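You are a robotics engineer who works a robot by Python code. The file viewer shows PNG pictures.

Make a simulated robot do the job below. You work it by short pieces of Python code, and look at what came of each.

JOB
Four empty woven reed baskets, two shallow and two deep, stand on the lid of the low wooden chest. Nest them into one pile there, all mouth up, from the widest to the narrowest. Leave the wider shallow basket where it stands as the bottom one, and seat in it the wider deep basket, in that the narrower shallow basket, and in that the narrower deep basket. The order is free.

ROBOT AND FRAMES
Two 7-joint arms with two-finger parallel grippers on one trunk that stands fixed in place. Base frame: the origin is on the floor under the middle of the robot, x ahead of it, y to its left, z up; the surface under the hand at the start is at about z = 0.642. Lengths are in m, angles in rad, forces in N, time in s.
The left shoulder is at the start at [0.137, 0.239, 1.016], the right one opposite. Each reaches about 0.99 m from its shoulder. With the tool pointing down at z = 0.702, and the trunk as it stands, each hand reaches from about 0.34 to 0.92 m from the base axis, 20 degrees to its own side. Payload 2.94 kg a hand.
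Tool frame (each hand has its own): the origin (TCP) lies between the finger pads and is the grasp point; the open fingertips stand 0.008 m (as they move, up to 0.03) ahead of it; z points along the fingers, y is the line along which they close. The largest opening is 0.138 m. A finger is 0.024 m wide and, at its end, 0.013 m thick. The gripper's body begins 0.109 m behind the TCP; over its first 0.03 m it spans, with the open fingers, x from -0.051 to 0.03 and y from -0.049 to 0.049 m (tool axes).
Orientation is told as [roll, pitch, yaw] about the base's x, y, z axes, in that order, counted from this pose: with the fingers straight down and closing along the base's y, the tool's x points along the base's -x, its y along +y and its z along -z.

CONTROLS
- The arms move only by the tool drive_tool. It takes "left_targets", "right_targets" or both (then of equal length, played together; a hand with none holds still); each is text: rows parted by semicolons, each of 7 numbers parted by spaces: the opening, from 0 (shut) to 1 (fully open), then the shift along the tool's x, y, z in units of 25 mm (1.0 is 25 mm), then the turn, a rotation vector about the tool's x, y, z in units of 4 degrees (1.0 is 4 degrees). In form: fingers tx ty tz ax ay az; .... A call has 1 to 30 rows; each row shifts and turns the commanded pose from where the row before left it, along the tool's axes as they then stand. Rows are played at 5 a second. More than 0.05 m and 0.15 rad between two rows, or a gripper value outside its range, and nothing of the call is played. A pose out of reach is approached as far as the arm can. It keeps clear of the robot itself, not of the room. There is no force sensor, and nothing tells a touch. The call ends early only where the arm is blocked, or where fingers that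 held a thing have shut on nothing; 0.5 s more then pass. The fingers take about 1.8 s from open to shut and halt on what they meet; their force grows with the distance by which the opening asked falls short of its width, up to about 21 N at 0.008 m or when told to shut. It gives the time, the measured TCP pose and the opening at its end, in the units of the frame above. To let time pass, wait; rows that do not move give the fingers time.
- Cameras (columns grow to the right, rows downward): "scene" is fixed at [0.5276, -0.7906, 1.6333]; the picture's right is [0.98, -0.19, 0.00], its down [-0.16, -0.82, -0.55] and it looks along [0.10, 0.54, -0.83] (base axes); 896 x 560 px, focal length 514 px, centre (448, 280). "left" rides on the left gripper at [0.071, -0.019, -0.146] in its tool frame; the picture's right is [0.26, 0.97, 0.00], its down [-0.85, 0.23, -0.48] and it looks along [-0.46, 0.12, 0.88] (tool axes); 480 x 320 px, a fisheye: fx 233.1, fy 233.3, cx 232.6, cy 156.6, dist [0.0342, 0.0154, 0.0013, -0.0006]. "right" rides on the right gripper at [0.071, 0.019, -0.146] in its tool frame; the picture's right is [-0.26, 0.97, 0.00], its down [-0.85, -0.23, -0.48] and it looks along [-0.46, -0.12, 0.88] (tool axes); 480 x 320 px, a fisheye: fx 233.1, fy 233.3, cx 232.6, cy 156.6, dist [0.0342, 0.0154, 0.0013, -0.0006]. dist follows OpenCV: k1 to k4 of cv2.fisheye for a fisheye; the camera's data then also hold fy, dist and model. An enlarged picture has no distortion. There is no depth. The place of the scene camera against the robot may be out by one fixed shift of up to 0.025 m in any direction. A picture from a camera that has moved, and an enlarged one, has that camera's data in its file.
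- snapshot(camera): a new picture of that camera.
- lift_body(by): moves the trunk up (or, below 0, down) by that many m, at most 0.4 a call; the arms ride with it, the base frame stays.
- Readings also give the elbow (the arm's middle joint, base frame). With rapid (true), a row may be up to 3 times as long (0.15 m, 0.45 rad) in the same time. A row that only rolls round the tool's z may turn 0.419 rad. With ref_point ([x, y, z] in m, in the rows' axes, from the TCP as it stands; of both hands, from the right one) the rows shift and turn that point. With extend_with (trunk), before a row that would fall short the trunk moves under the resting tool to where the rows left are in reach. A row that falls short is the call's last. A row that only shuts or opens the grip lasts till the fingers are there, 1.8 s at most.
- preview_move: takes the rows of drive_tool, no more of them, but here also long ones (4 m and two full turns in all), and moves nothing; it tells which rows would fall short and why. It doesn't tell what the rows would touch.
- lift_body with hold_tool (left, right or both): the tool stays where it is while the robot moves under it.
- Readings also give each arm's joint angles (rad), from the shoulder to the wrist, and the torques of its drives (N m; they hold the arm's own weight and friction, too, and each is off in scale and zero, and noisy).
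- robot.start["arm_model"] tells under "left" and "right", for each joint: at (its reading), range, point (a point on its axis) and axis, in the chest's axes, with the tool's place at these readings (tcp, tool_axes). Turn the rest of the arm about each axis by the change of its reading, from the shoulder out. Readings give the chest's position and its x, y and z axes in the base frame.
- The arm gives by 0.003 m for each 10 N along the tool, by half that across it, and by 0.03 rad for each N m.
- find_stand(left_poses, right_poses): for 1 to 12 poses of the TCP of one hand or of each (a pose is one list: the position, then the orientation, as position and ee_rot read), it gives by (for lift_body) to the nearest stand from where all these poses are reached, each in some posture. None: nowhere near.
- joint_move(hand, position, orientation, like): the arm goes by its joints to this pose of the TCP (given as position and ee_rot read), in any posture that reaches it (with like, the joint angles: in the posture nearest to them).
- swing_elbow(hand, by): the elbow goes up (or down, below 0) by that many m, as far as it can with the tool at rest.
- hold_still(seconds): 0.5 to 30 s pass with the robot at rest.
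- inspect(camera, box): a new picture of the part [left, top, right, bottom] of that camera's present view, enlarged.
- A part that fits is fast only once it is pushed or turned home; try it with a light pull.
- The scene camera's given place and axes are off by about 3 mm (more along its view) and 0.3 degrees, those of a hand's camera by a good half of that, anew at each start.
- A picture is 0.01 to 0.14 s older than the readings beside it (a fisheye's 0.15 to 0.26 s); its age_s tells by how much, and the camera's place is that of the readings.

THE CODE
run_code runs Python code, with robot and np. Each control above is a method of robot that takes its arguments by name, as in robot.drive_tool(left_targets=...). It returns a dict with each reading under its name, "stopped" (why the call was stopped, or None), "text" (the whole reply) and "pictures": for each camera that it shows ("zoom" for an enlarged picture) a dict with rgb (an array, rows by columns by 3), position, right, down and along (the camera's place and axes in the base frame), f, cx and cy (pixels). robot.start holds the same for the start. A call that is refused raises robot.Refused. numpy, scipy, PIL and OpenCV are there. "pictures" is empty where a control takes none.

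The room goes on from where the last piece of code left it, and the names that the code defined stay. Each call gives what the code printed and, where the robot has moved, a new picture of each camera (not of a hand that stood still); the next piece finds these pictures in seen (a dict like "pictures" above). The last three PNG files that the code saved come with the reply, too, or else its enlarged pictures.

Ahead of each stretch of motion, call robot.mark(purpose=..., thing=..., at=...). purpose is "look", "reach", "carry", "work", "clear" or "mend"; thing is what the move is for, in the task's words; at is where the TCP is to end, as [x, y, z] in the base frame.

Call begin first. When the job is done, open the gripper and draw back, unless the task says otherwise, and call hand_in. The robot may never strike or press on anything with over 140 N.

Request:
begin()

```text
The code runs in /workdir/runs/start0.
time: 0.0
left_position: [0.5822, 0.0249, 1.0486]
left_ee_rot: [0.001, 0.0, 0.001]
left_grip_width: 0.138
left_joint angles: [2.054, 0.773, -0.887, 1.695, 1.988, -2.011, 1.536]
left_joint torques: [21.82, 4.96, 9.74, -4.85, -1.52, 0.21, 0.27]
left_elbow: [0.4763, 0.3286, 1.1504]
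right_position: [0.4429, -0.4258, 1.0426]
right_ee_rot: [0.0, 0.001, -0.002]
right_grip_width: 0.138
right_joint angles: [1.21, 1.908, -0.188, 2.079, 2.276, -2.011, 0.843]
right_joint torques: [9.67, 7.39, 7.13, -6.51, -1.47, 0.04, 0.16]
right_elbow: [0.1737, -0.5912, 1.1341]
trunk travel left (down, up): [-0.167, 0.567]
chest position: [0.0925, 0.0004, 0.9959]
chest axes: [[0.9672, -0.0003, -0.2541], [0.0004, 1.0, 0.0003], [0.2541, -0.0004, 0.9672]]
at 0 s; pictures: scene, right, left
```

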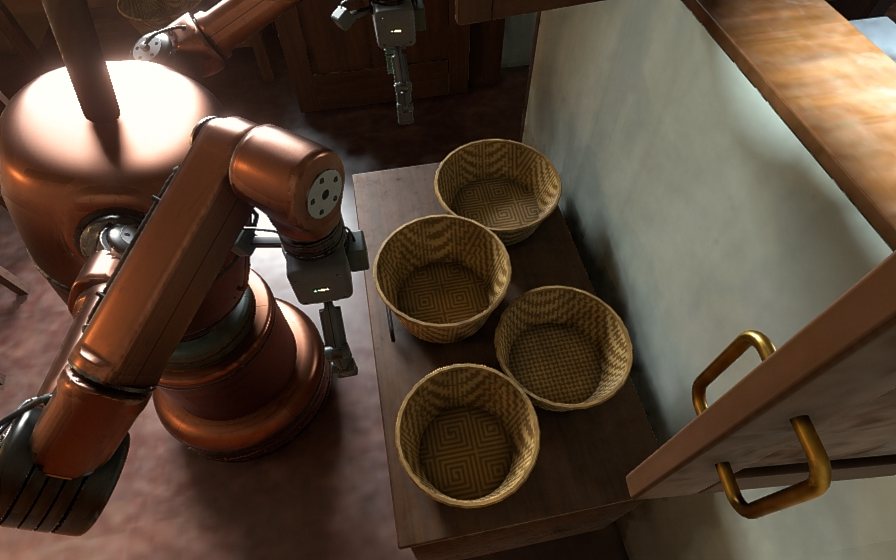

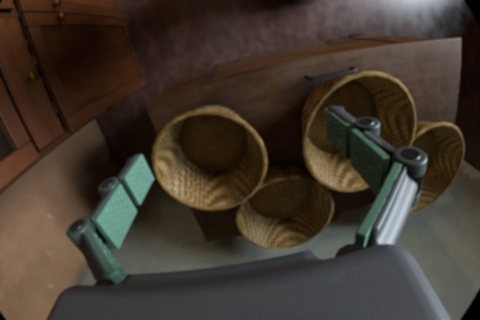

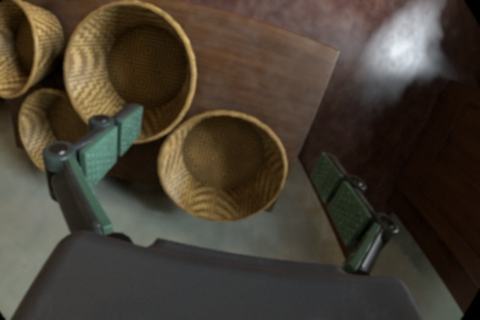

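```python
import numpy as np, cv2
from PIL import Image
print(robot.start.keys())
for k,p in robot.start['pictures'].items():
    print(k,{a:b for a,b in p.items() if a!='rgb'})
print(robot.start['arm_model'])
r=robot.inspect(camera='scene',box=[340,110,680,530])
z=r['pictures']['zoom'];print({a:b for a,b in z.items() if a!='rgb'}, z['rgb'].shape)
print(r['text'])
```

```text
dict_keys(['stopped', 'text', 'time', 'left_position', 'left_ee_rot', 'left_grip_width', 'left_joint angles', 'left_joint torques', 'left_elbow', 'right_position', 'right_ee_rot', 'right_grip_width', 'right_joint angles', 'right_joint torques', 'right_elbow', 'trunk travel left (down, up)', 'chest position', 'chest axes', 'pictures', 'arm_model'])
scene {'position': array([ 0.5276, -0.7906,  1.6333]), 'right': array([ 0.9821, -0.1881,  0.    ]), 'down': array([-0.1565, -0.8173, -0.5545]), 'along': array([ 0.1043,  0.5446, -0.8322]), 'f': 513.9, 'cx': 448.0, 'cy': 280.0, 'age_s': 0.084}
right {'position': array([ 0.3718, -0.4063,  1.1873]), 'right': array([2.601e-01, 9.656e-01, 3.000e-04]), 'down': array([ 0.8487, -0.2288,  0.4767]), 'along': array([ 0.4604, -0.1237, -0.8791]), 'f': 233.1, 'cx': 232.6, 'cy': 156.6, 'fy': 233.3, 'dist': array([ 0.0342,  0.0154,  0.0013, -0.0006]), 'model': 'fisheye', 'age_s': 0.195}
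left {'position': array([0.5109, 0.0054, 1.1945]), 'right': array([-2.609e-01,  9.654e-01,  8.000e-04]), 'down': array([0.8498, 0.2293, 0.4746]), 'along': array([ 0.458 ,  0.1245, -0.8802]), 'f': 233.1, 'cx': 232.6, 'cy': 156.6, 'fy': 233.3, 'dist': array([ 0.0342,  0.0154,  0.0013, -0.0006]), 'model': 'fisheye', 'age_s': 0.221}
{'left': {'at': [2.05355, 0.7737, -0.88628, 1.69384, 1.98863, -2.0101, 1.53606], 'range': [[-1.15192, 2.96706], [-0.40143, 2.56563], [-2.56563, 2.56563], [0.03491, 2.51327], [-2.86234, 2.86234], [-2.00713, 2.00713], [-3.00197, 3.00197]], 'point': [[0.0196, 0.1752, 0.0], [0.0389, 0.2397, 0.0306], [0.1274, 0.275, 0.0901], [0.3346, 0.3295, 0.2444], [0.3508, 0.236, 0.3093], [0.3959, 0.0257, 0.4245], [0.4098, 0.0257, 0.3713]], 'axis': [[0.0001, -0.9554, -0.2953], [-0.4646, -0.2615, 0.846], [-0.788, -0.3138, -0.5297], [0.6153, -0.3745, -0.6936], [0.0777, 0.9045, -0.4194], [-0.9666, -0.0347, -0.2538], [-0.254, 0.0002, 0.9672]], 'slides': [False, False, False, False, False, False, False], 'tcp': [0.4611, 0.0256, 0.1759], 'tool_axes': [[-0.9672, 0.0001, -0.254], [0.0002, 1.0, -0.0002], [0.254, -0.0002, -0.9672]]}, 'right': {'at': [1.20951, 1.90695, -0.18902, 2.07799, 2.27556, -2.0101, 0.84299], 'range': [[-1.15192, 2.96706], [-0.40143, 2.56563], [-2.56563, 2.56563], [0.03491, 2.51327], [-2.86234, 2.86234], [-2.00713, 2.00713], [-3.00197, 3.00197]], 'point': [[0.0196, -0.1747, 0.0001], [0.04, -0.2444, 0.0136], [0.0362, -0.3512, 0.0482], [0.0438, -0.5926, 0.1548], [0.1032, -0.5404, 0.2382], [0.2618, -0.4249, 0.3833], [0.2758, -0.4249, 0.3301]], 'axis': [[-0.0002, -0.9553, 0.2958], [-0.3531, -0.2767, -0.8937], [-0.0341, -0.9508, 0.3078], [-0.8519, 0.1886, 0.4885], [0.4733, 0.6766, 0.5641], [0.7226, -0.6644, 0.1906], [0.2547, -0.0004, -0.967]], 'slides': [False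, False, False, False, False, False, False], 'tcp': [0.3272, -0.425, 0.1348], 'tool_axes': [[-0.967, -0.001, -0.2547], [-0.0009, 1.0, -0.0006], [0.2547, -0.0004, -0.967]]}}
{'position': array([ 0.5276, -0.7906,  1.6333]), 'right': array([ 0.9821, -0.1881,  0.    ]), 'down': array([-0.1565, -0.8173, -0.5545]), 'along': array([ 0.1043,  0.5446, -0.8322]), 'f': 685.2, 'cx': 365.3, 'cy': 226.7, 'age_s': 0.084} (560, 896, 3)
1.33 times; it has an f, cx and cy of its own
at 0 s; pictures: 002_zoom.png
```

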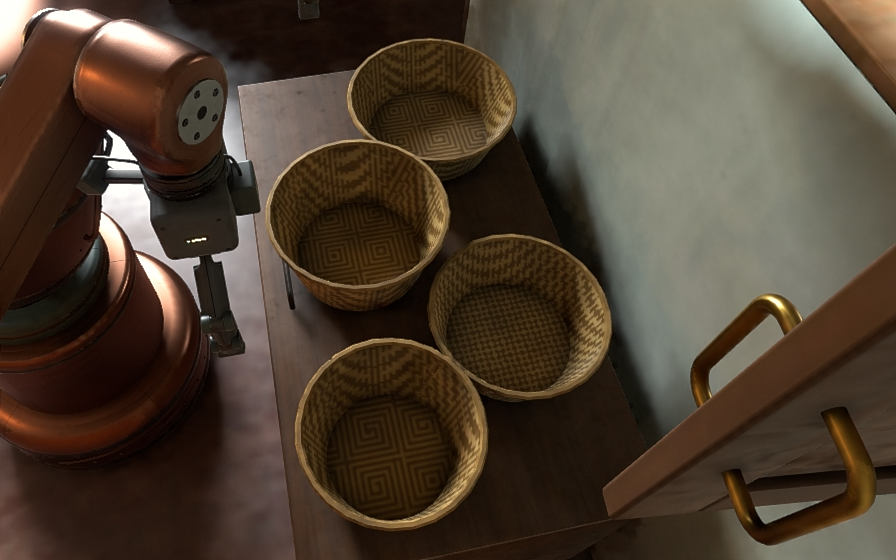

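```python
Z={}
boxes={'A':[410,125,590,255],'B':[350,205,540,350],'C':[470,275,660,420],'D':[370,355,570,515]}
for k,b in boxes.items():
    Z[k]=robot.inspect(camera='scene',box=b)['pictures']['zoom']
    print(k,Z[k]['f'],Z[k]['cx'],Z[k]['cy'])
Image.fromarray(np.vstack([Z['A']['rgb'],Z['B']['rgb']])).save('ab.png')
Image.fromarray(np.vstack([Z['C']['rgb'],Z['D']['rgb']])).save('cd.png')
```

```text
A 2213.6 224.0 667.7
B 1984.6 459.6 289.7
C 1984.6 -3.9 19.3
D 1798.6 371.0 -262.5
at 0 s; pictures: ab.png, cd.png
```

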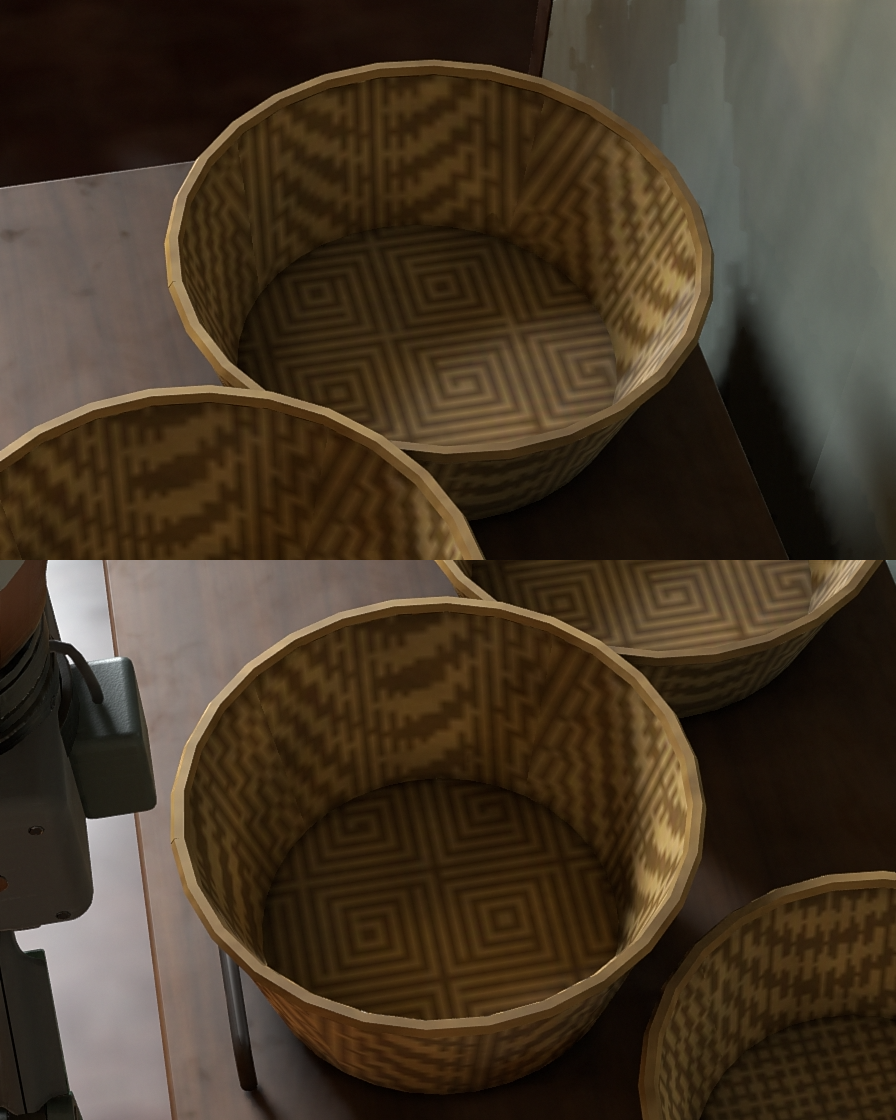

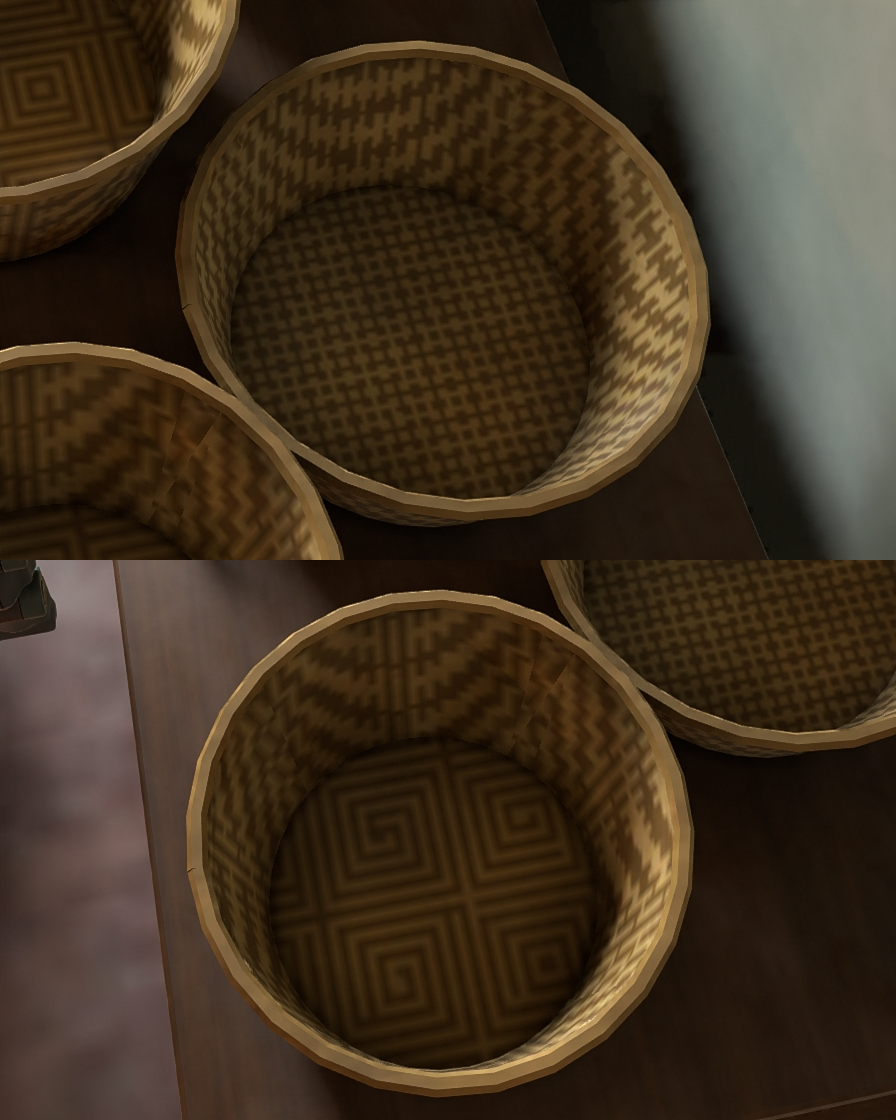

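```python
H={}
for k,(c,b) in {'lA':('left',[140,95,305,235]),'lB':('left',[50,0,215,150]),'rD':('right',[135,90,285,225]),'rC':('right',[220,150,350,260]),'rB':('right',[290,55,430,205])}.items():
    H[k]=robot.inspect(camera=c,box=b)['pictures']['zoom']
    print(k,H[k]['rgb'].shape,{a:b for a,b in H[k].items() if a!='rgb'})
Image.fromarray(np.hstack([H['lA']['rgb'],H['lB']['rgb']])).save('l.png')
Image.fromarray(np.vstack([np.hstack([H['rD']['rgb'],H['rC']['rgb']]),np.hstack([H['rB']['rgb'],H['rB']['rgb']*0])])).save('r.png')
```

```text
lA (480, 480, 3) {'position': array([0.5109, 0.0054, 1.1945]), 'right': array([-2.609e-01,  9.654e-01,  8.000e-04]), 'down': array([0.8498, 0.2293, 0.4746]), 'along': array([ 0.458 ,  0.1245, -0.8802]), 'f': 628.8, 'cx': 271.5, 'cy': 214.0, 'age_s': 0.221}
lB (480, 480, 3) {'position': array([0.5109, 0.0054, 1.1945]), 'right': array([-2.609e-01,  9.654e-01,  8.000e-04]), 'down': array([0.8498, 0.2293, 0.4746]), 'along': array([ 0.458 ,  0.1245, -0.8802]), 'f': 450.1, 'cx': 514.0, 'cy': 466.4, 'age_s': 0.221}
rD (480, 480, 3) {'position': array([ 0.3718, -0.4063,  1.1873]), 'right': array([2.601e-01, 9.656e-01, 3.000e-04]), 'down': array([ 0.8487, -0.2288,  0.4767]), 'along': array([ 0.4604, -0.1237, -0.8791]), 'f': 696.7, 'cx': 316.4, 'cy': 236.6, 'age_s': 0.195}
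rC (480, 480, 3) {'position': array([ 0.3718, -0.4063,  1.1873]), 'right': array([2.601e-01, 9.656e-01, 3.000e-04]), 'down': array([ 0.8487, -0.2288,  0.4767]), 'along': array([ 0.4604, -0.1237, -0.8791]), 'f': 751.1, 'cx': 42.9, 'cy': 59.2, 'age_s': 0.195}
rB (480, 480, 3) {'position': array([ 0.3718, -0.4063,  1.1873]), 'right': array([2.601e-01, 9.656e-01, 3.000e-04]), 'down': array([ 0.8487, -0.2288,  0.4767]), 'along': array([ 0.4604, -0.1237, -0.8791]), 'f': 529.7, 'cx': -133.5, 'cy': 326.4, 'age_s': 0.195}
at 0 s; pictures: l.png, r.png
```

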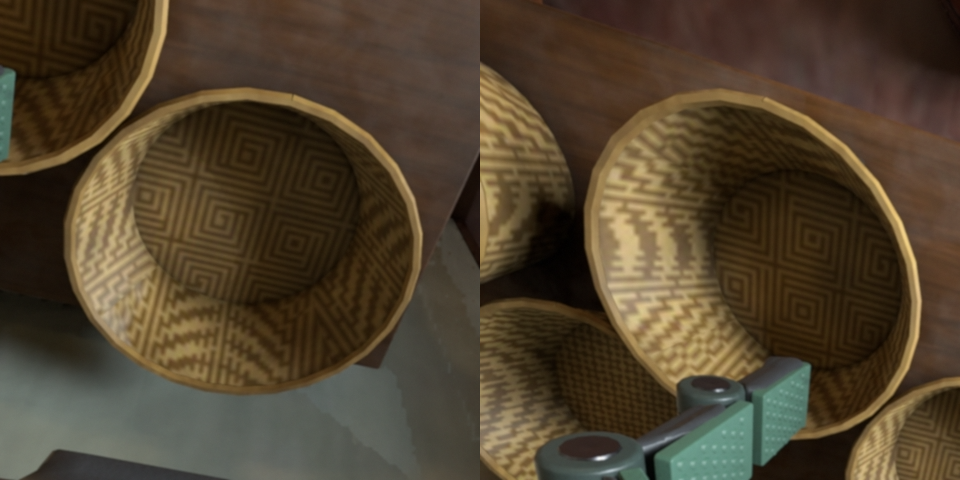

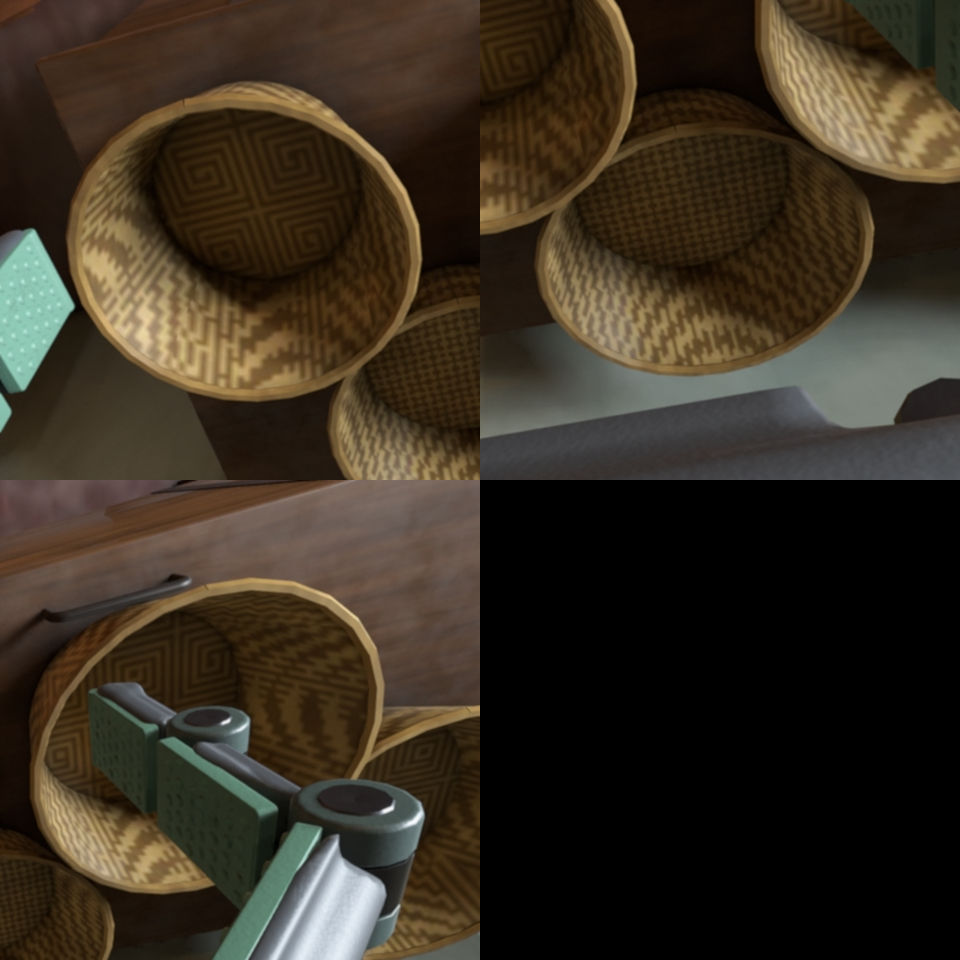

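```python
from scipy.optimize import least_squares
def ray(p,uv):
    uv=np.atleast_2d(np.array(uv,float))
    if p.get('model')=='fisheye':
        K=np.array([[p['f'],0,p['cx']],[0,p['fy'],p['cy']],[0,0,1]])
        n=cv2.fisheye.undistortPoints(uv.reshape(-1,1,2),K,np.array(p['dist'])).reshape(-1,2)
    else: n=(uv-[p['cx'],p['cy']])/p['f']
    return n[:,:1]*p['right']+n[:,1:]*p['down']+p['along']
def hit(p,uv,z,sh=np.zeros(3)):
    d=ray(p,uv);o=p['position']+sh
    return o+d*((z-o[2])/d[:,2:])
def proj(p,X,sh=np.zeros(3)):
    X=np.atleast_2d(X)-p['position']-sh
    c=np.stack([X@p['right'],X@p['down'],X@p['along']],1)
    if p.get('model')=='fisheye':
        r=np.hypot(c[:,0],c[:,1]);th=np.arctan2(r,c[:,2]);k=p['dist']
        td=th*(1+k[0]*th**2+k[1]*th**4+k[2]*th**6+k[3]*th**8)
        return np.stack([p['f']*td*c[:,0]/r+p['cx'],p['fy']*td*c[:,1]/r+p['cy']],1)
    return c[:,:2]/c[:,2:]*p['f']+[p['cx'],p['cy']]
o=lambda l,dx=0,dy=0: np.array(l,float)-[dx,dy]
obs=[('A',Z['A'],1,o([(433,60),(330,71),(240,113),(192,168),(166,245),(172,295),(192,342),(712,260),(700,210),(640,130),(545,77),(698,340),(640,405),(550,447),(470,460)])),
('B',Z['B'],1,o([(440,597),(350,611),(265,655),(200,727),(172,810),(176,860),(215,942),(290,1005),(420,1036),(540,1018),(650,945),(698,860),(705,800),(685,735),(620,655),(530,611)],0,560)),
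('C',Z['C'],1,o([(420,41),(330,53),(245,100),(195,175),(176,250),(183,312),(215,380),(340,487),(440,519),(530,514),(635,465),(697,385),(710,300),(690,210),(630,125),(530,61)])),
('D',Z['D'],1,o([(440,590),(340,607),(250,670),(200,755),(187,830),(197,910),(245,1005),(330,1075),(440,1097),(555,1068),(640,998),(688,890),(692,810),(665,725),(600,645),(520,602)],0,560)),
('A',H['lA'],0,o([(245,87),(160,105),(100,153),(65,240),(85,310),(150,372),(240,393),(330,378),(395,320),(422,245),(405,180),(350,122),(300,96)])),
('B',H['lB'],0,o([(720,89),(640,108),(598,160),(585,220),(600,300),(640,365),(820,437),(885,405),(920,310),(905,230),(860,160),(790,105)],480)),
('D',H['rD'],0,o([(240,94),(160,107),(95,160),(68,240),(85,310),(150,375),(250,401),(340,380),(400,325),(422,250),(405,190),(350,130),(300,105)])),
('C',H['rC'],0,o([(700,122),(620,148),(555,205),(536,262),(560,325),(620,365),(700,376),(790,350),(850,295),(873,230),(850,175),(780,131)],480)),
('B',H['rB'],0,o([(250,578),(170,593),(90,650),(40,730),(32,790),(60,850),(150,893),(383,690),(360,625),(310,588)],0,480))]
names='ABCD'
def res(x):
    out=[];sh=x[16:19]
    for n,p,s,uv in obs:
        cx,cy,z,r=x[4*names.index(n):][:4]
        P=hit(p,uv,z,sh*s)
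        out+=list((np.hypot(P[:,0]-cx,P[:,1]-cy)-r)*1000)
    return np.array(out+list(sh*50))
x0=[.8,0,.75,.13, .6,-.15,.78,.12, .8,-.3,.75,.12,.6,-.4,.78,.11,0,0,0]
s=least_squares(res,x0);X=s.x;SH=X[16:]
print(X[:16].reshape(4,4).round(4),SH,np.std(s.fun))
print(np.sqrt(np.diag(np.linalg.inv(s.jac.T@s.jac))).round(4))
```

```text
[[ 0.7963  0.0585  0.7434  0.1512]
 [ 0.6176 -0.1803  0.7718  0.1415]
 [ 0.8177 -0.3793  0.7428  0.1318]
 [ 0.5982 -0.5184  0.7732  0.1219]] [-1.24391078e-02  1.36068859e-02 -2.26853560e-05] 1.235821511667655
[0.0005 0.0005 0.0008 0.0003 0.0003 0.0003 0.0005 0.0002 0.0009 0.0004
 0.001  0.0003 0.0005 0.0004 0.0011 0.0003 0.0004 0.0008 0.001 ]
at 0 s; pictures: none, as the robot has not moved
```

```python
def fitc(P):
    s=least_squares(lambda c:np.hypot(P[:,0]-c[0],P[:,1]-c[1])-c[2],[P[:,0].mean(),P[:,1].mean(),.1]);return s.x.round(4)
B0={n:X[4*i:4*i+4].copy() for i,n in enumerate(names)}
fl={'A':o([(440,226),(330,243),(260,290),(238,350),(530,245),(590,290),(618,350)]),
'B':o([(440,778),(330,808),(275,870),(262,930),(540,803),(605,860),(623,920)],0,560),
'C':o([(390,186),(290,215),(240,275),(230,330),(490,210),(560,270),(590,350),(580,420)]),
'D':o([(430,738),(330,772),(280,840),(272,920),(530,768),(585,840),(598,900)],0,560)}
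for n in names:
    for z in (.642,.65):
        P=hit(Z[n],fl[n],z,SH);print(n,z,fitc(P),np.hypot(*(P[:,:2]-B0[n][:2]).T).round(4))
for n,uv in (('A',o([(480,518),(560,490),(610,445)])),('B',o([(440,1092),(350,1075),(290,1030),(540,1070),(600,1015)],0,560))):
    P=hit(Z[n],uv,.642,SH);print('outer',n,np.hypot(*(P[:,:2]-B0[n][:2]).T).round(4))
S=robot.start['pictures']['scene']
print(hit(S,[(353,174),(398,547),(630,500),(560,215),(655,440),(440,163)],.642,SH))
r=robot.inspect(camera='scene',box=[560,240,896,560])['pictures']['zoom']
r2=robot.inspect(camera='scene',box=[400,0,896,310])['pictures']['zoom']
g=lambda im,ga=.6:(255*(im/255.)**ga).astype(np.uint8)
Image.fromarray(g(np.vstack([r['rgb'],r2['rgb']]))).save('door.png')
Image.fromarray(cv2.resize(g(np.vstack([robot.start['pictures'][c]['rgb'] for c in ('left','right')])),None,fx=2,fy=2,interpolation=cv2.INTER_CUBIC)).save('h.png')
r3=robot.inspect(camera='scene',box=[360,240,440,310])['pictures']['zoom'];Image.fromarray(g(r3['rgb'],.8)).save('rim.png');print(r3['f'])
```

```text
A 0.642 [0.8003 0.0623 0.1143] [0.1174 0.1151 0.1155 0.1115 0.122  0.1207 0.1163]
A 0.65 [0.798  0.0555 0.1134] [0.1093 0.1085 0.1118 0.1109 0.1148 0.1154 0.1138]
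B 0.642 [ 0.6194 -0.1778  0.1062] [0.1082 0.1089 0.1065 0.1038 0.1081 0.1096 0.1076]
B 0.65 [ 0.6185 -0.1827  0.1053] [0.1024 0.1042 0.1037 0.1031 0.1032 0.1068 0.1067]
C 0.642 [ 0.8199 -0.3763  0.097 ] [0.0991 0.0985 0.0976 0.0957 0.1009 0.101  0.0985 0.0961]
C 0.65 [ 0.8174 -0.3795  0.0962] [0.0947 0.0959 0.0969 0.0964 0.096  0.097  0.0961 0.0954]
D 0.642 [ 0.5998 -0.5171  0.0889] [0.0895 0.0894 0.0888 0.087  0.0917 0.0907 0.09  ]
D 0.65 [ 0.5991 -0.5192  0.0882] [0.0866 0.0872 0.0876 0.0868 0.0891 0.089  0.0891]
outer A [0.1145 0.1165 0.1191]
outer B [0.1064 0.1079 0.108  0.1086 0.1082]
[[ 0.45305808  0.25588898  0.642     ]
 [ 0.45095344 -0.65464865  0.642     ]
 [ 0.87208428 -0.65827279  0.642     ]
 [ 0.9549993   0.01255386  0.642     ]
 [ 0.96023759 -0.56551571  0.642     ]
 [ 0.69017829  0.25310497  0.642     ]]
4111.0
at 0 s; pictures: door.png, h.png, rim.png
```

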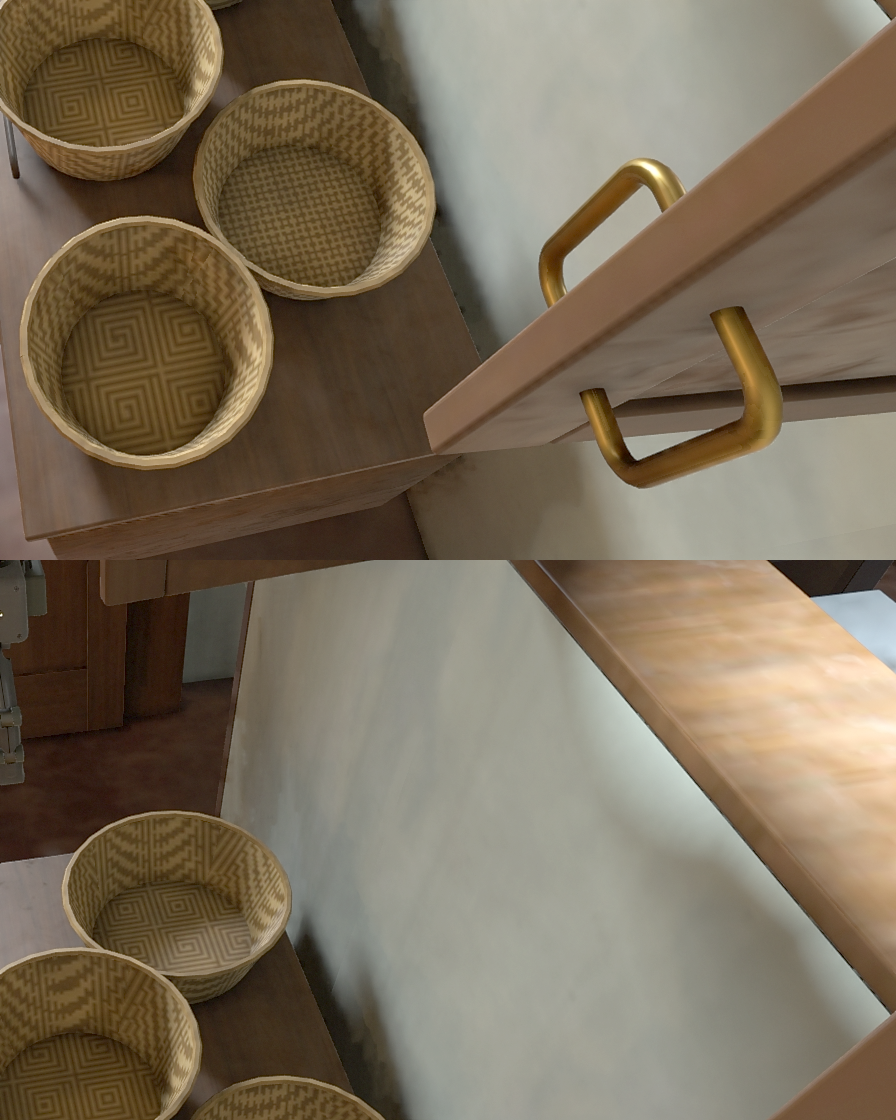

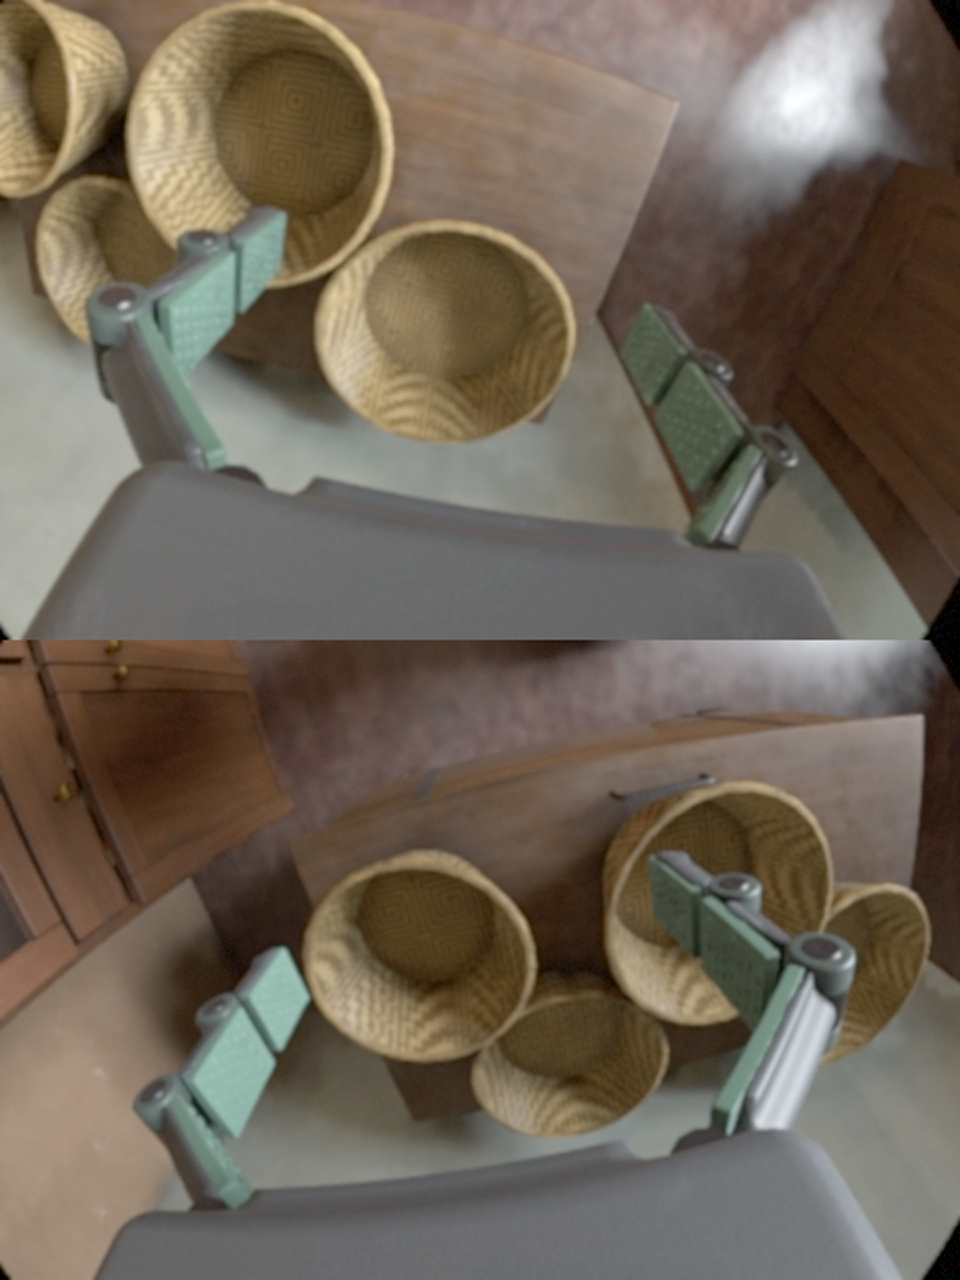

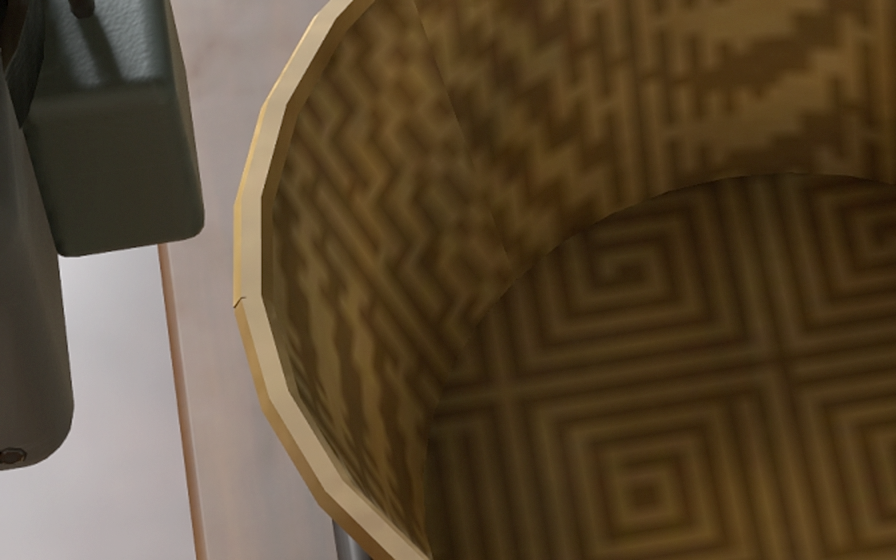

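```python
def hitx(p,uv,x,sh=np.zeros(3),ax=0):
    d=ray(p,uv);oo=p['position']+sh
    return oo+d*((x-oo[ax])/d[:,ax:ax+1])
print('wall foot',hit(r,[(407,492),(428,558)],0,SH))
print('wall foot left cam',hit(robot.start['pictures']['left'],[(300,157),(345,250)],0))
for x in (.95,.98,1.0):
    P=hitx(r2,[(535,0),(896,410),(508,0),(890,450)],x,SH);print('sill',x,P.round(3))
for z in (1.15,1.2,1.25,1.3,1.35):
    print(z,'right casement',hit(r,[(424,415),(435,453),(896,413)],z,SH).round(3).tolist(),'left',hit(r2,[(105,46),(360,2)],z,SH).round(3).tolist())
import inspect as I
print([m for m in dir(robot) if not m.startswith('_')])
```

```text
wall foot [[ 1.04297453 -0.62841375  0.        ]
 [ 1.04051952 -0.72654106  0.        ]]
wall foot left cam [[1.03010202 0.56411144 0.        ]
 [1.77054599 1.36363627 0.        ]]
sill 0.95 [[ 0.95  -0.188  1.286]
 [ 0.95  -0.57   1.288]
 [ 0.95  -0.158  1.27 ]
 [ 0.95  -0.583  1.273]]
sill 0.98 [[ 0.98  -0.147  1.262]
 [ 0.98  -0.556  1.264]
 [ 0.98  -0.115  1.245]
 [ 0.98  -0.569  1.248]]
sill 1.0 [[ 1.    -0.12   1.246]
 [ 1.    -0.546  1.249]
 [ 1.    -0.087  1.229]
 [ 1.    -0.56   1.231]]
1.15 right casement [[0.693, -0.7, 1.15], [0.692, -0.719, 1.15], [0.932, -0.745, 1.15]] left [[0.69, 0.043, 1.15], [0.95, 0.072, 1.15]]
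1.2 right casement [[0.675, -0.708, 1.2], [0.673, -0.725, 1.2], [0.889, -0.748, 1.2]] left [[0.671, -0.042, 1.2], [0.905, -0.016, 1.2]]
1.25 right casement [[0.656, -0.716, 1.25], [0.655, -0.731, 1.25], [0.846, -0.752, 1.25]] left [[0.653, -0.127, 1.25], [0.86, -0.104, 1.25]]
1.3 right casement [[0.638, -0.724, 1.3], [0.637, -0.737, 1.3], [0.803, -0.755, 1.3]] left [[0.635, -0.212, 1.3], [0.815, -0.192, 1.3]]
1.35 right casement [[0.62, -0.732, 1.35], [0.619, -0.743, 1.35], [0.76, -0.758, 1.35]] left [[0.617, -0.296, 1.35], [0.77, -0.28, 1.35]]
['Refused', 'start']
at 0 s; pictures: none, as the robot has not moved
```

```python
from scipy.spatial.transform import Rotation as Rot, Slerp
R0=np.diag([-1.,1,-1])
def Rof(e): return Rot.from_euler('xyz',e).as_matrix()@R0
def eof(R): return Rot.from_matrix(R@R0.T).as_euler('xyz')
def gR(ang,lean,hand):
    # ang: direction (deg) from basket centre to grip; tool top leans outward
    if hand=='left': return Rof([-np.radians(lean),0,np.radians(ang-90)])
    return Rof([np.radians(lean),0,np.radians(ang-270)])
def uvec(a): return np.array([np.cos(np.radians(a)),np.sin(np.radians(a)),0])
cmd={h:[np.array(robot.start[h+'_position']),Rof(robot.start[h+'_ee_rot']),1.0] for h in ('left','right')}
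def rows_of(hand,poses,start=None):
    p,R,_=start or cmd[hand];out=[]
    for q,Q,gq in poses:
        t=R.T@(q-p)/.025;a=np.degrees(Rot.from_matrix(R.T@Q).as_rotvec())/4
        out.append(' '.join('%.4f'%v for v in [gq,*t,*a]));p,R=q,Q
    return '; '.join(out)
def path(start,wps,v=.04,w=.11,blend=.04,nmin=2):
    # polyline with rounded corners and eased ends
    W=[start]+list(wps)
    L=[max(np.linalg.norm(b[0]-a[0]),Rot.from_matrix(a[1].T@b[1]).magnitude()*v/w,1e-4) for a,b in zip(W,W[1:])]
    s=np.r_[0,np.cumsum(L)];T=s[-1]
    V=np.array([[*a[0],*Rot.from_matrix(a[1]@W[0][1].T).as_rotvec(),a[2]] for a in W])
    def at(u):
        b=min(blend,u,T-u);us=np.linspace(u-b,u+b,21)
        return np.array([np.interp(us,s,V[:,k]).mean() for k in range(7)])
    n=max(nmin,int(np.ceil(T/v))+2)
    sp=np.minimum(1,np.minimum(np.arange(1,n+1),np.arange(n,0,-1))/3.);u=np.cumsum(sp)/sp.sum()*T
    out=[]
    for x in u:
        a=at(min(x,T));out.append([a[:3],Rot.from_rotvec(a[3:6]).as_matrix()@W[0][1],float(np.clip(a[6],0,1))])
    return out
def go(hand,poses):
    global last
    last=robot.drive_tool(**{hand+'_targets':rows_of(hand,poses)})
    cmd[hand]=list(poses[-1])
    print(last['text']);rep(hand);return last
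def rep(hand):
    print(hand,'err mm',((np.array(last[hand+'_position'])-cmd[hand][0])*1000).round(1),'deg',np.degrees(Rot.from_matrix(Rof(last[hand+'_ee_rot'])@cmd[hand][1].T).as_rotvec()).round(2))
def rimpt(n,ang,c=None,z=None):
    b=B0[n];cc=np.array([*(b[:2] if c is None else c),b[2] if z is None else z]);return cc+(b[3]-.005)*uvec(ang)
RB=gR(140,16,'left');print(RB.round(2),gR(200,20,'right').round(2))
gB=rimpt('B',140);preB=gB-RB[:,2]*.07
P1=path(cmd['left'],[[preB,RB,.36]])
print(len(P1),gB,preB)
print(robot.preview_move(left_targets=rows_of('left',P1))['text'])
pB=rimpt('B',140,B0['A'][:2])
up=np.array([0,0,1.])
print(robot.preview_move(left_targets=rows_of('left',[[preB,RB,.36],[gB,RB,.36],[gB+.13*up,RB,0],[pB+.13*up,RB,0],[pB,RB,0]])))
RC=gR(190,22,'right');gC=rimpt('C',190);pC=rimpt('C',190,B0['A'][:2],.79)
RD=gR(190,16,'right');gD=rimpt('D',190);pD=rimpt('D',190,B0['A'][:2],.80)
print(robot.preview_move(right_targets=rows_of('right',[[gC-RC[:,2]*.1,RC,.36],[gC,RC,.36],[gC+.16*up,RC,0],[gD+.1*up,RD,0],[gD,RD,0]]))['text'])
print(robot.find_stand(right_poses=[[*gC,*eof(RC)],[*pC,*eof(RC)],[*(pD+.13*up),*eof(RD)],[*gD,*eof(RD)]])['text'])
```

```text
[[-0.64 -0.74  0.21]
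 [-0.77  0.62 -0.18]
 [-0.   -0.28 -0.96]] [[-0.34  0.88  0.32]
 [ 0.94  0.32  0.12]
 [ 0.    0.34 -0.94]]
11 [ 0.51301421 -0.09258757  0.771847  ] [ 0.49823368 -0.08018523  0.83913532]
every row is in reach
{'stopped': None, 'text': 'every row is in reach', 'every row is in reach': '', 'pictures': {}}
every row is in reach
by: 0.1
at 0 s; pictures: scene
```

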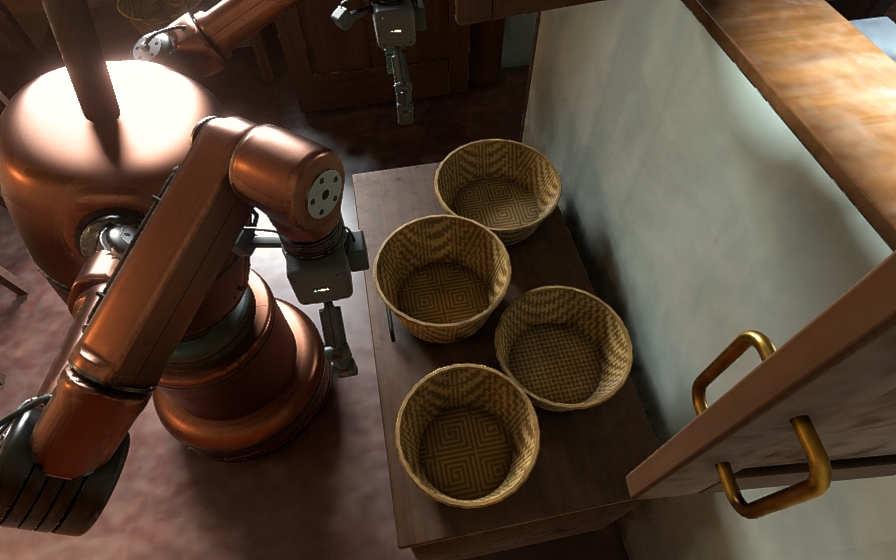

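```python
robot.mark(purpose='reach',thing='the wider deep basket',at=gB.tolist())
go('left',P1)
zz=robot.inspect(camera='scene',box=[330,160,470,270])['pictures']['zoom']
zl=robot.inspect(camera='left',box=[150,70,330,250])['pictures']['zoom']
```

```text
time: 2.8
left_position: [0.4999, -0.0798, 0.8396]
left_ee_rot: [-0.28, 0.0, 0.874]
left_grip_width: 0.0504
left_joint angles: [1.984, 0.737, -1.311, 2.292, 1.517, -1.37, 2.889]
left_joint torques: [18.63, 4.17, 9.98, -4.48, -2.09, 0.39, 0.29]
left_elbow: [0.4939, 0.3231, 1.1071]
right_position: [0.4429, -0.4254, 1.0425]
right_ee_rot: [0.0, 0.001, -0.002]
right_grip_width: 0.138
right_joint angles: [1.215, 1.906, -0.185, 2.077, 2.279, -2.016, 0.846]
right_joint torques: [9.06, 7.83, 6.71, -6.24, -1.52, 0.03, 0.07]
right_elbow: [0.1769, -0.5931, 1.1298]
left joints allow a turn about the tool's z of: [5.76, 0.0]
trunk travel left (down, up): [-0.167, 0.567]
chest position: [0.092, 0.0009, 0.9944]
chest axes: [[0.9666, 0.0001, -0.2561], [0.0, 1.0, 0.0003], [0.2561, -0.0003, 0.9666]]
left err mm [1.7 0.4 0.5] deg [-0.03 -0.03  0.08]
at 3 s; pictures: scene, left, 021_zoom.png, 022_zoom.png
```

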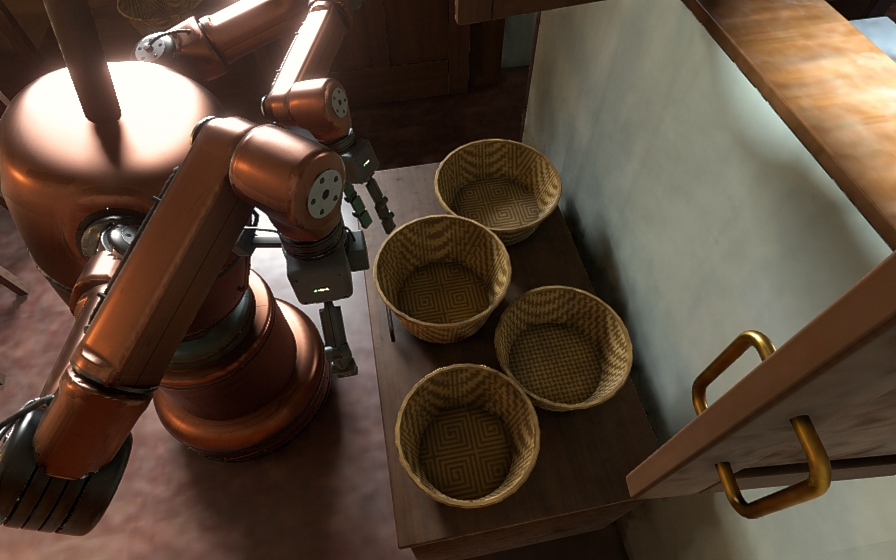

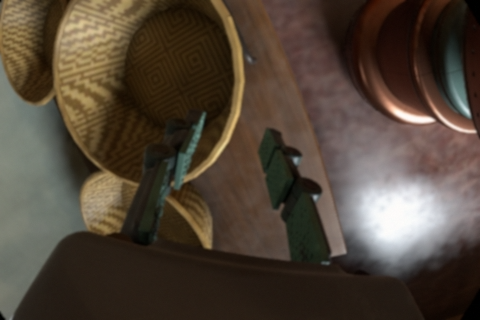

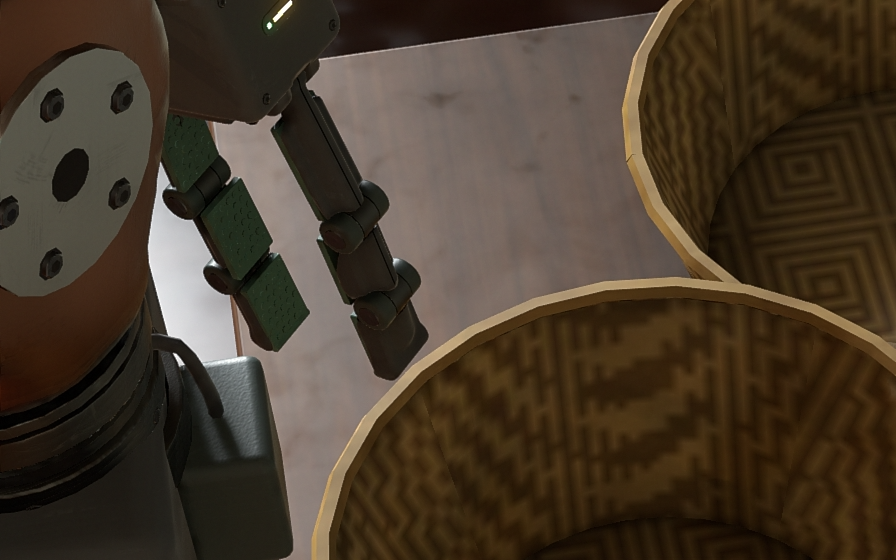

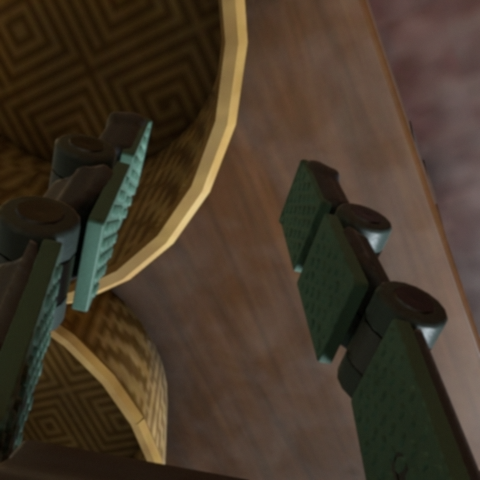

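```python
def tool(hand,rd=None):
    rd=rd or last;return np.array(rd[hand+'_position']),Rof(rd[hand+'_ee_rot'])
def hit_tool(p,uv,ax,val,hand,sh=np.zeros(3)):
    P,R=tool(hand);d=ray(p,uv)@R;oo=(p['position']+sh-P)@R
    return oo+d*((val-oo[ax])/d[:,ax:ax+1])
print(hit_tool(zl,[(302,160),(152,122),(326,207)],0,.012,'left').round(4))
print(hit_tool(zl,[(280,218),(297,270)],0,-.012,'left').round(4))
print(hit_tool(zl,[(302,160),(280,218),(326,207),(297,270)],1,.0252,'left').round(4))
print(hit_tool(zz,[(277,351),(310,313),(243,293),(278,256)],1,.0252,'left',SH).round(4))
H['lB2']=robot.inspect(camera='left',box=[45,0,255,200])['pictures']['zoom']
def draw(p,circs,sh=np.zeros(3),sc=1,ga=1):
    im=cv2.resize(g(p['rgb'],ga),None,fx=sc,fy=sc,interpolation=cv2.INTER_CUBIC)
    for cx,cy,z,rr in circs:
        t=np.linspace(0,2*np.pi,60);uv=proj(p,np.c_[cx+rr*np.cos(t),cy+rr*np.sin(t),z+0*t],sh)
        for u in uv:
            if abs(u).max()<3000: cv2.circle(im,(int(round((u[0]+.5)*sc-.5)),int(round((u[1]+.5)*sc-.5))),1,(0,255,255),-1)
    return im
cs=[[*b[:3],b[3]-.005] for b in B0.values()]
Image.fromarray(draw(H['lB2'],cs,sc=2)).save('o1.png')
Image.fromarray(draw(zl,cs,sc=2)).save('o2.png')
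Image.fromarray(draw(zz,cs,SH)).save('o3.png')
```

```text
[[ 0.012   0.0249  0.0294]
 [ 0.012  -0.0259  0.0287]
 [ 0.012   0.0272 -0.0049]]
[[-0.012   0.0254  0.0326]
 [-0.012   0.0274 -0.001 ]]
[[ 0.0116  0.0252  0.0307]
 [-0.0117  0.0252  0.032 ]
 [ 0.0145  0.0252 -0.0109]
 [-0.0082  0.0252 -0.0077]]
[[ 0.0155  0.0252  0.0256]
 [-0.0082  0.0252  0.0263]
 [ 0.0177  0.0252 -0.0085]
 [-0.006   0.0252 -0.0071]]
at 3 s; pictures: o1.png, o2.png, o3.png
```

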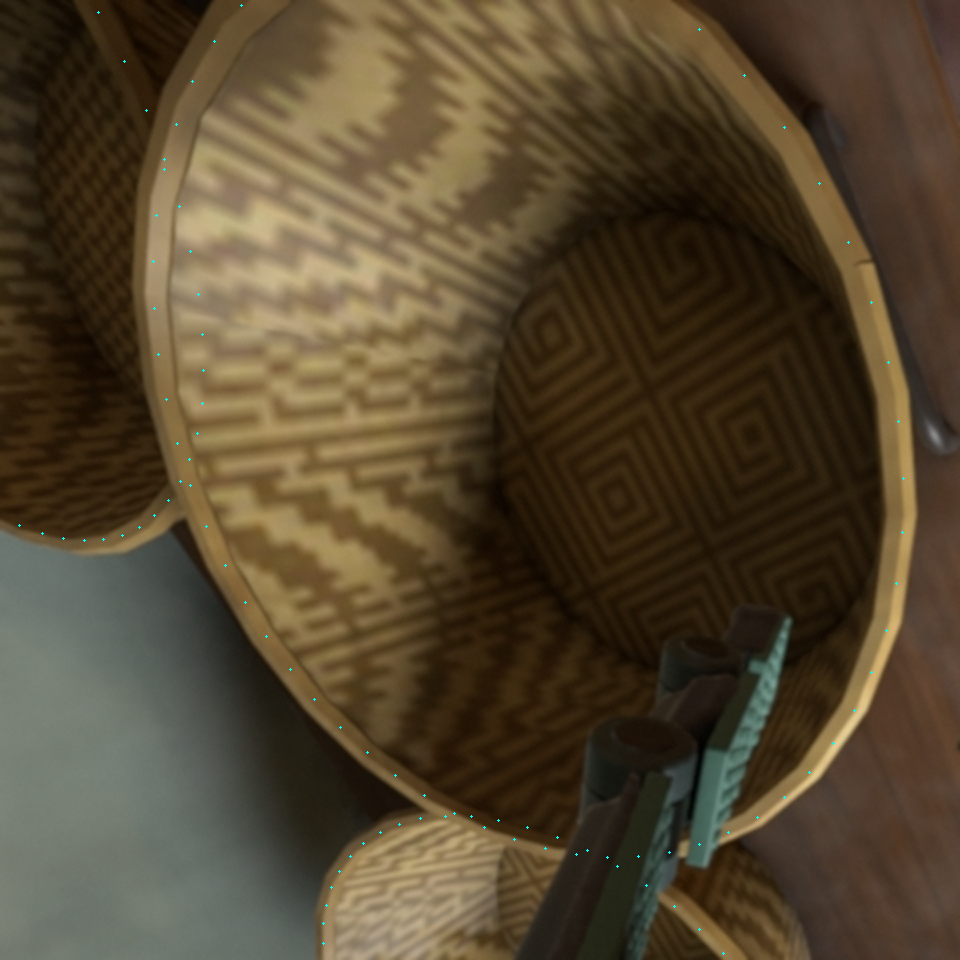

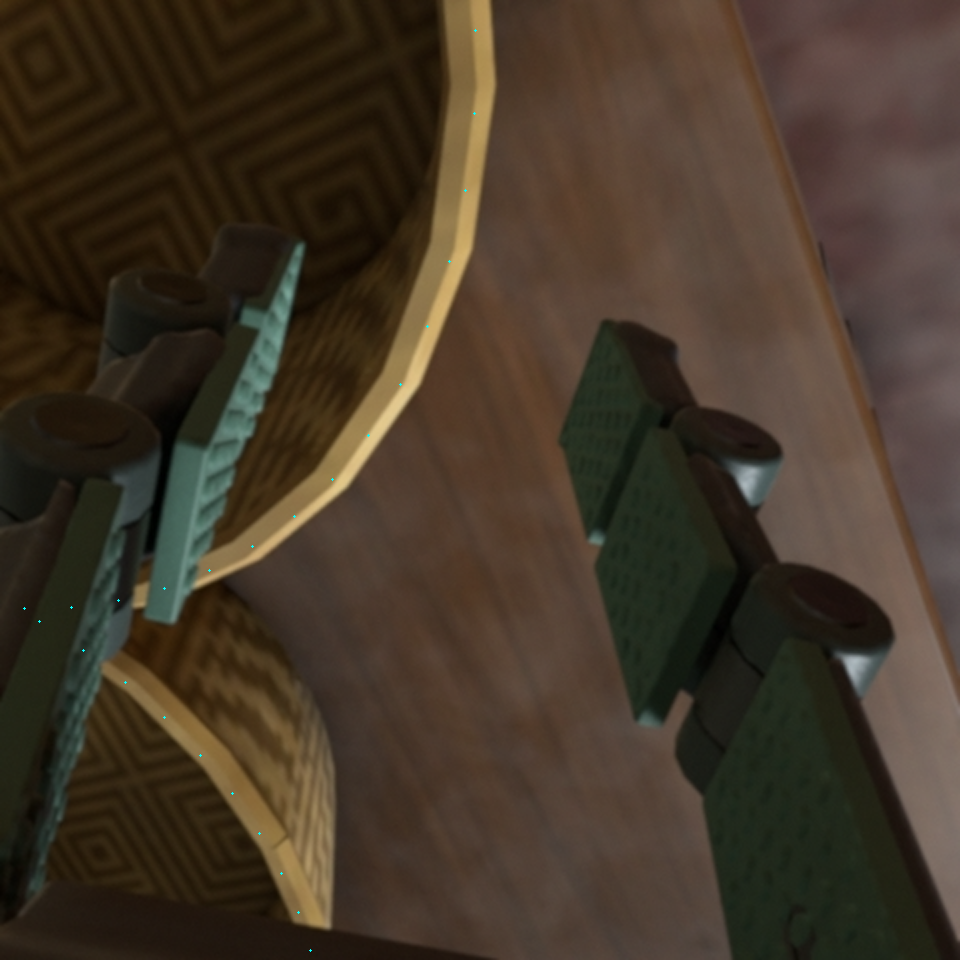

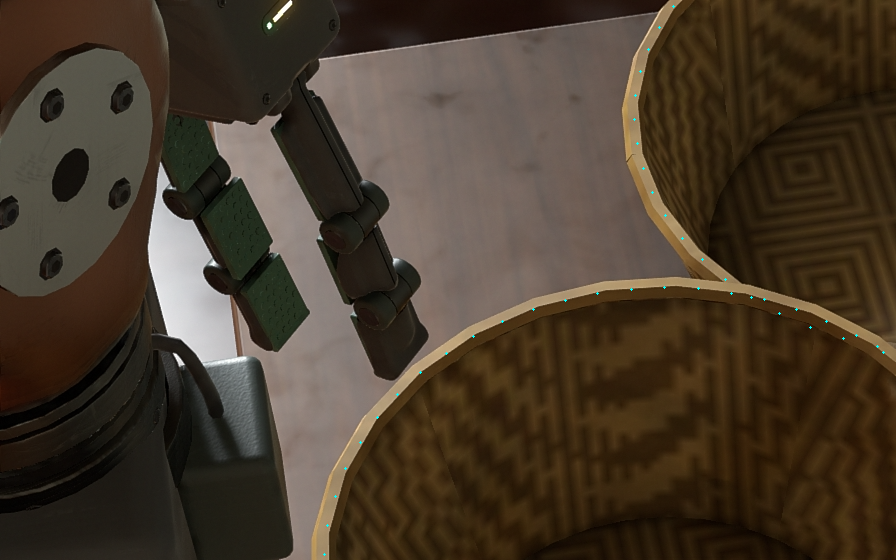

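```python
tB=gB-RB[:,2]*.007+uvec(140)*.0005-np.array([.001,0,0])
P=path(cmd['left'],[[tB,RB,.25]],v=.025)+[[tB,RB,0.]]
go('left',P)
tq0=np.array(last['left_joint torques'])
zl=robot.inspect(camera='left',box=[170,80,310,220])['pictures']['zoom']
zz=robot.inspect(camera='scene',box=[340,190,480,290])['pictures']['zoom']
Image.fromarray(draw(zl,cs,sc=2,ga=.8)).save('o2.png')
Image.fromarray(draw(zz,cs,SH,ga=.8)).save('o3.png')
```

```text
time: 5.0
left_position: [0.5112, -0.0905, 0.7776]
left_ee_rot: [-0.279, -0.003, 0.871]
left_grip_width: 0.0117
left_joint angles: [1.895, 0.674, -1.421, 2.253, 1.353, -1.321, 2.902]
left_joint torques: [20.19, 4.73, 10.38, -3.09, -1.98, 0.38, 0.33]
left_elbow: [0.5028, 0.3085, 1.0677]
right_position: [0.4429, -0.4255, 1.0424]
right_ee_rot: [0.0, 0.001, -0.002]
right_grip_width: 0.138
right_joint angles: [1.21, 1.906, -0.188, 2.079, 2.278, -2.011, 0.845]
right_joint torques: [9.37, 7.32, 6.96, -6.19, -1.46, -0.06, 0.17]
right_elbow: [0.1739, -0.5912, 1.1329]
left joints allow a turn about the tool's z of: [5.934, -0.175]
trunk travel left (down, up): [-0.167, 0.567]
chest position: [0.0927, -0.0001, 0.9964]
chest axes: [[0.967, 0.0001, -0.2546], [0.0, 1.0, 0.0003], [0.2546, -0.0003, 0.967]]
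left err mm [ 1.   0.5 -1. ] deg [ 0.14 -0.1  -0.1 ]
at 5 s; pictures: scene, left, o2.png, o3.png
```

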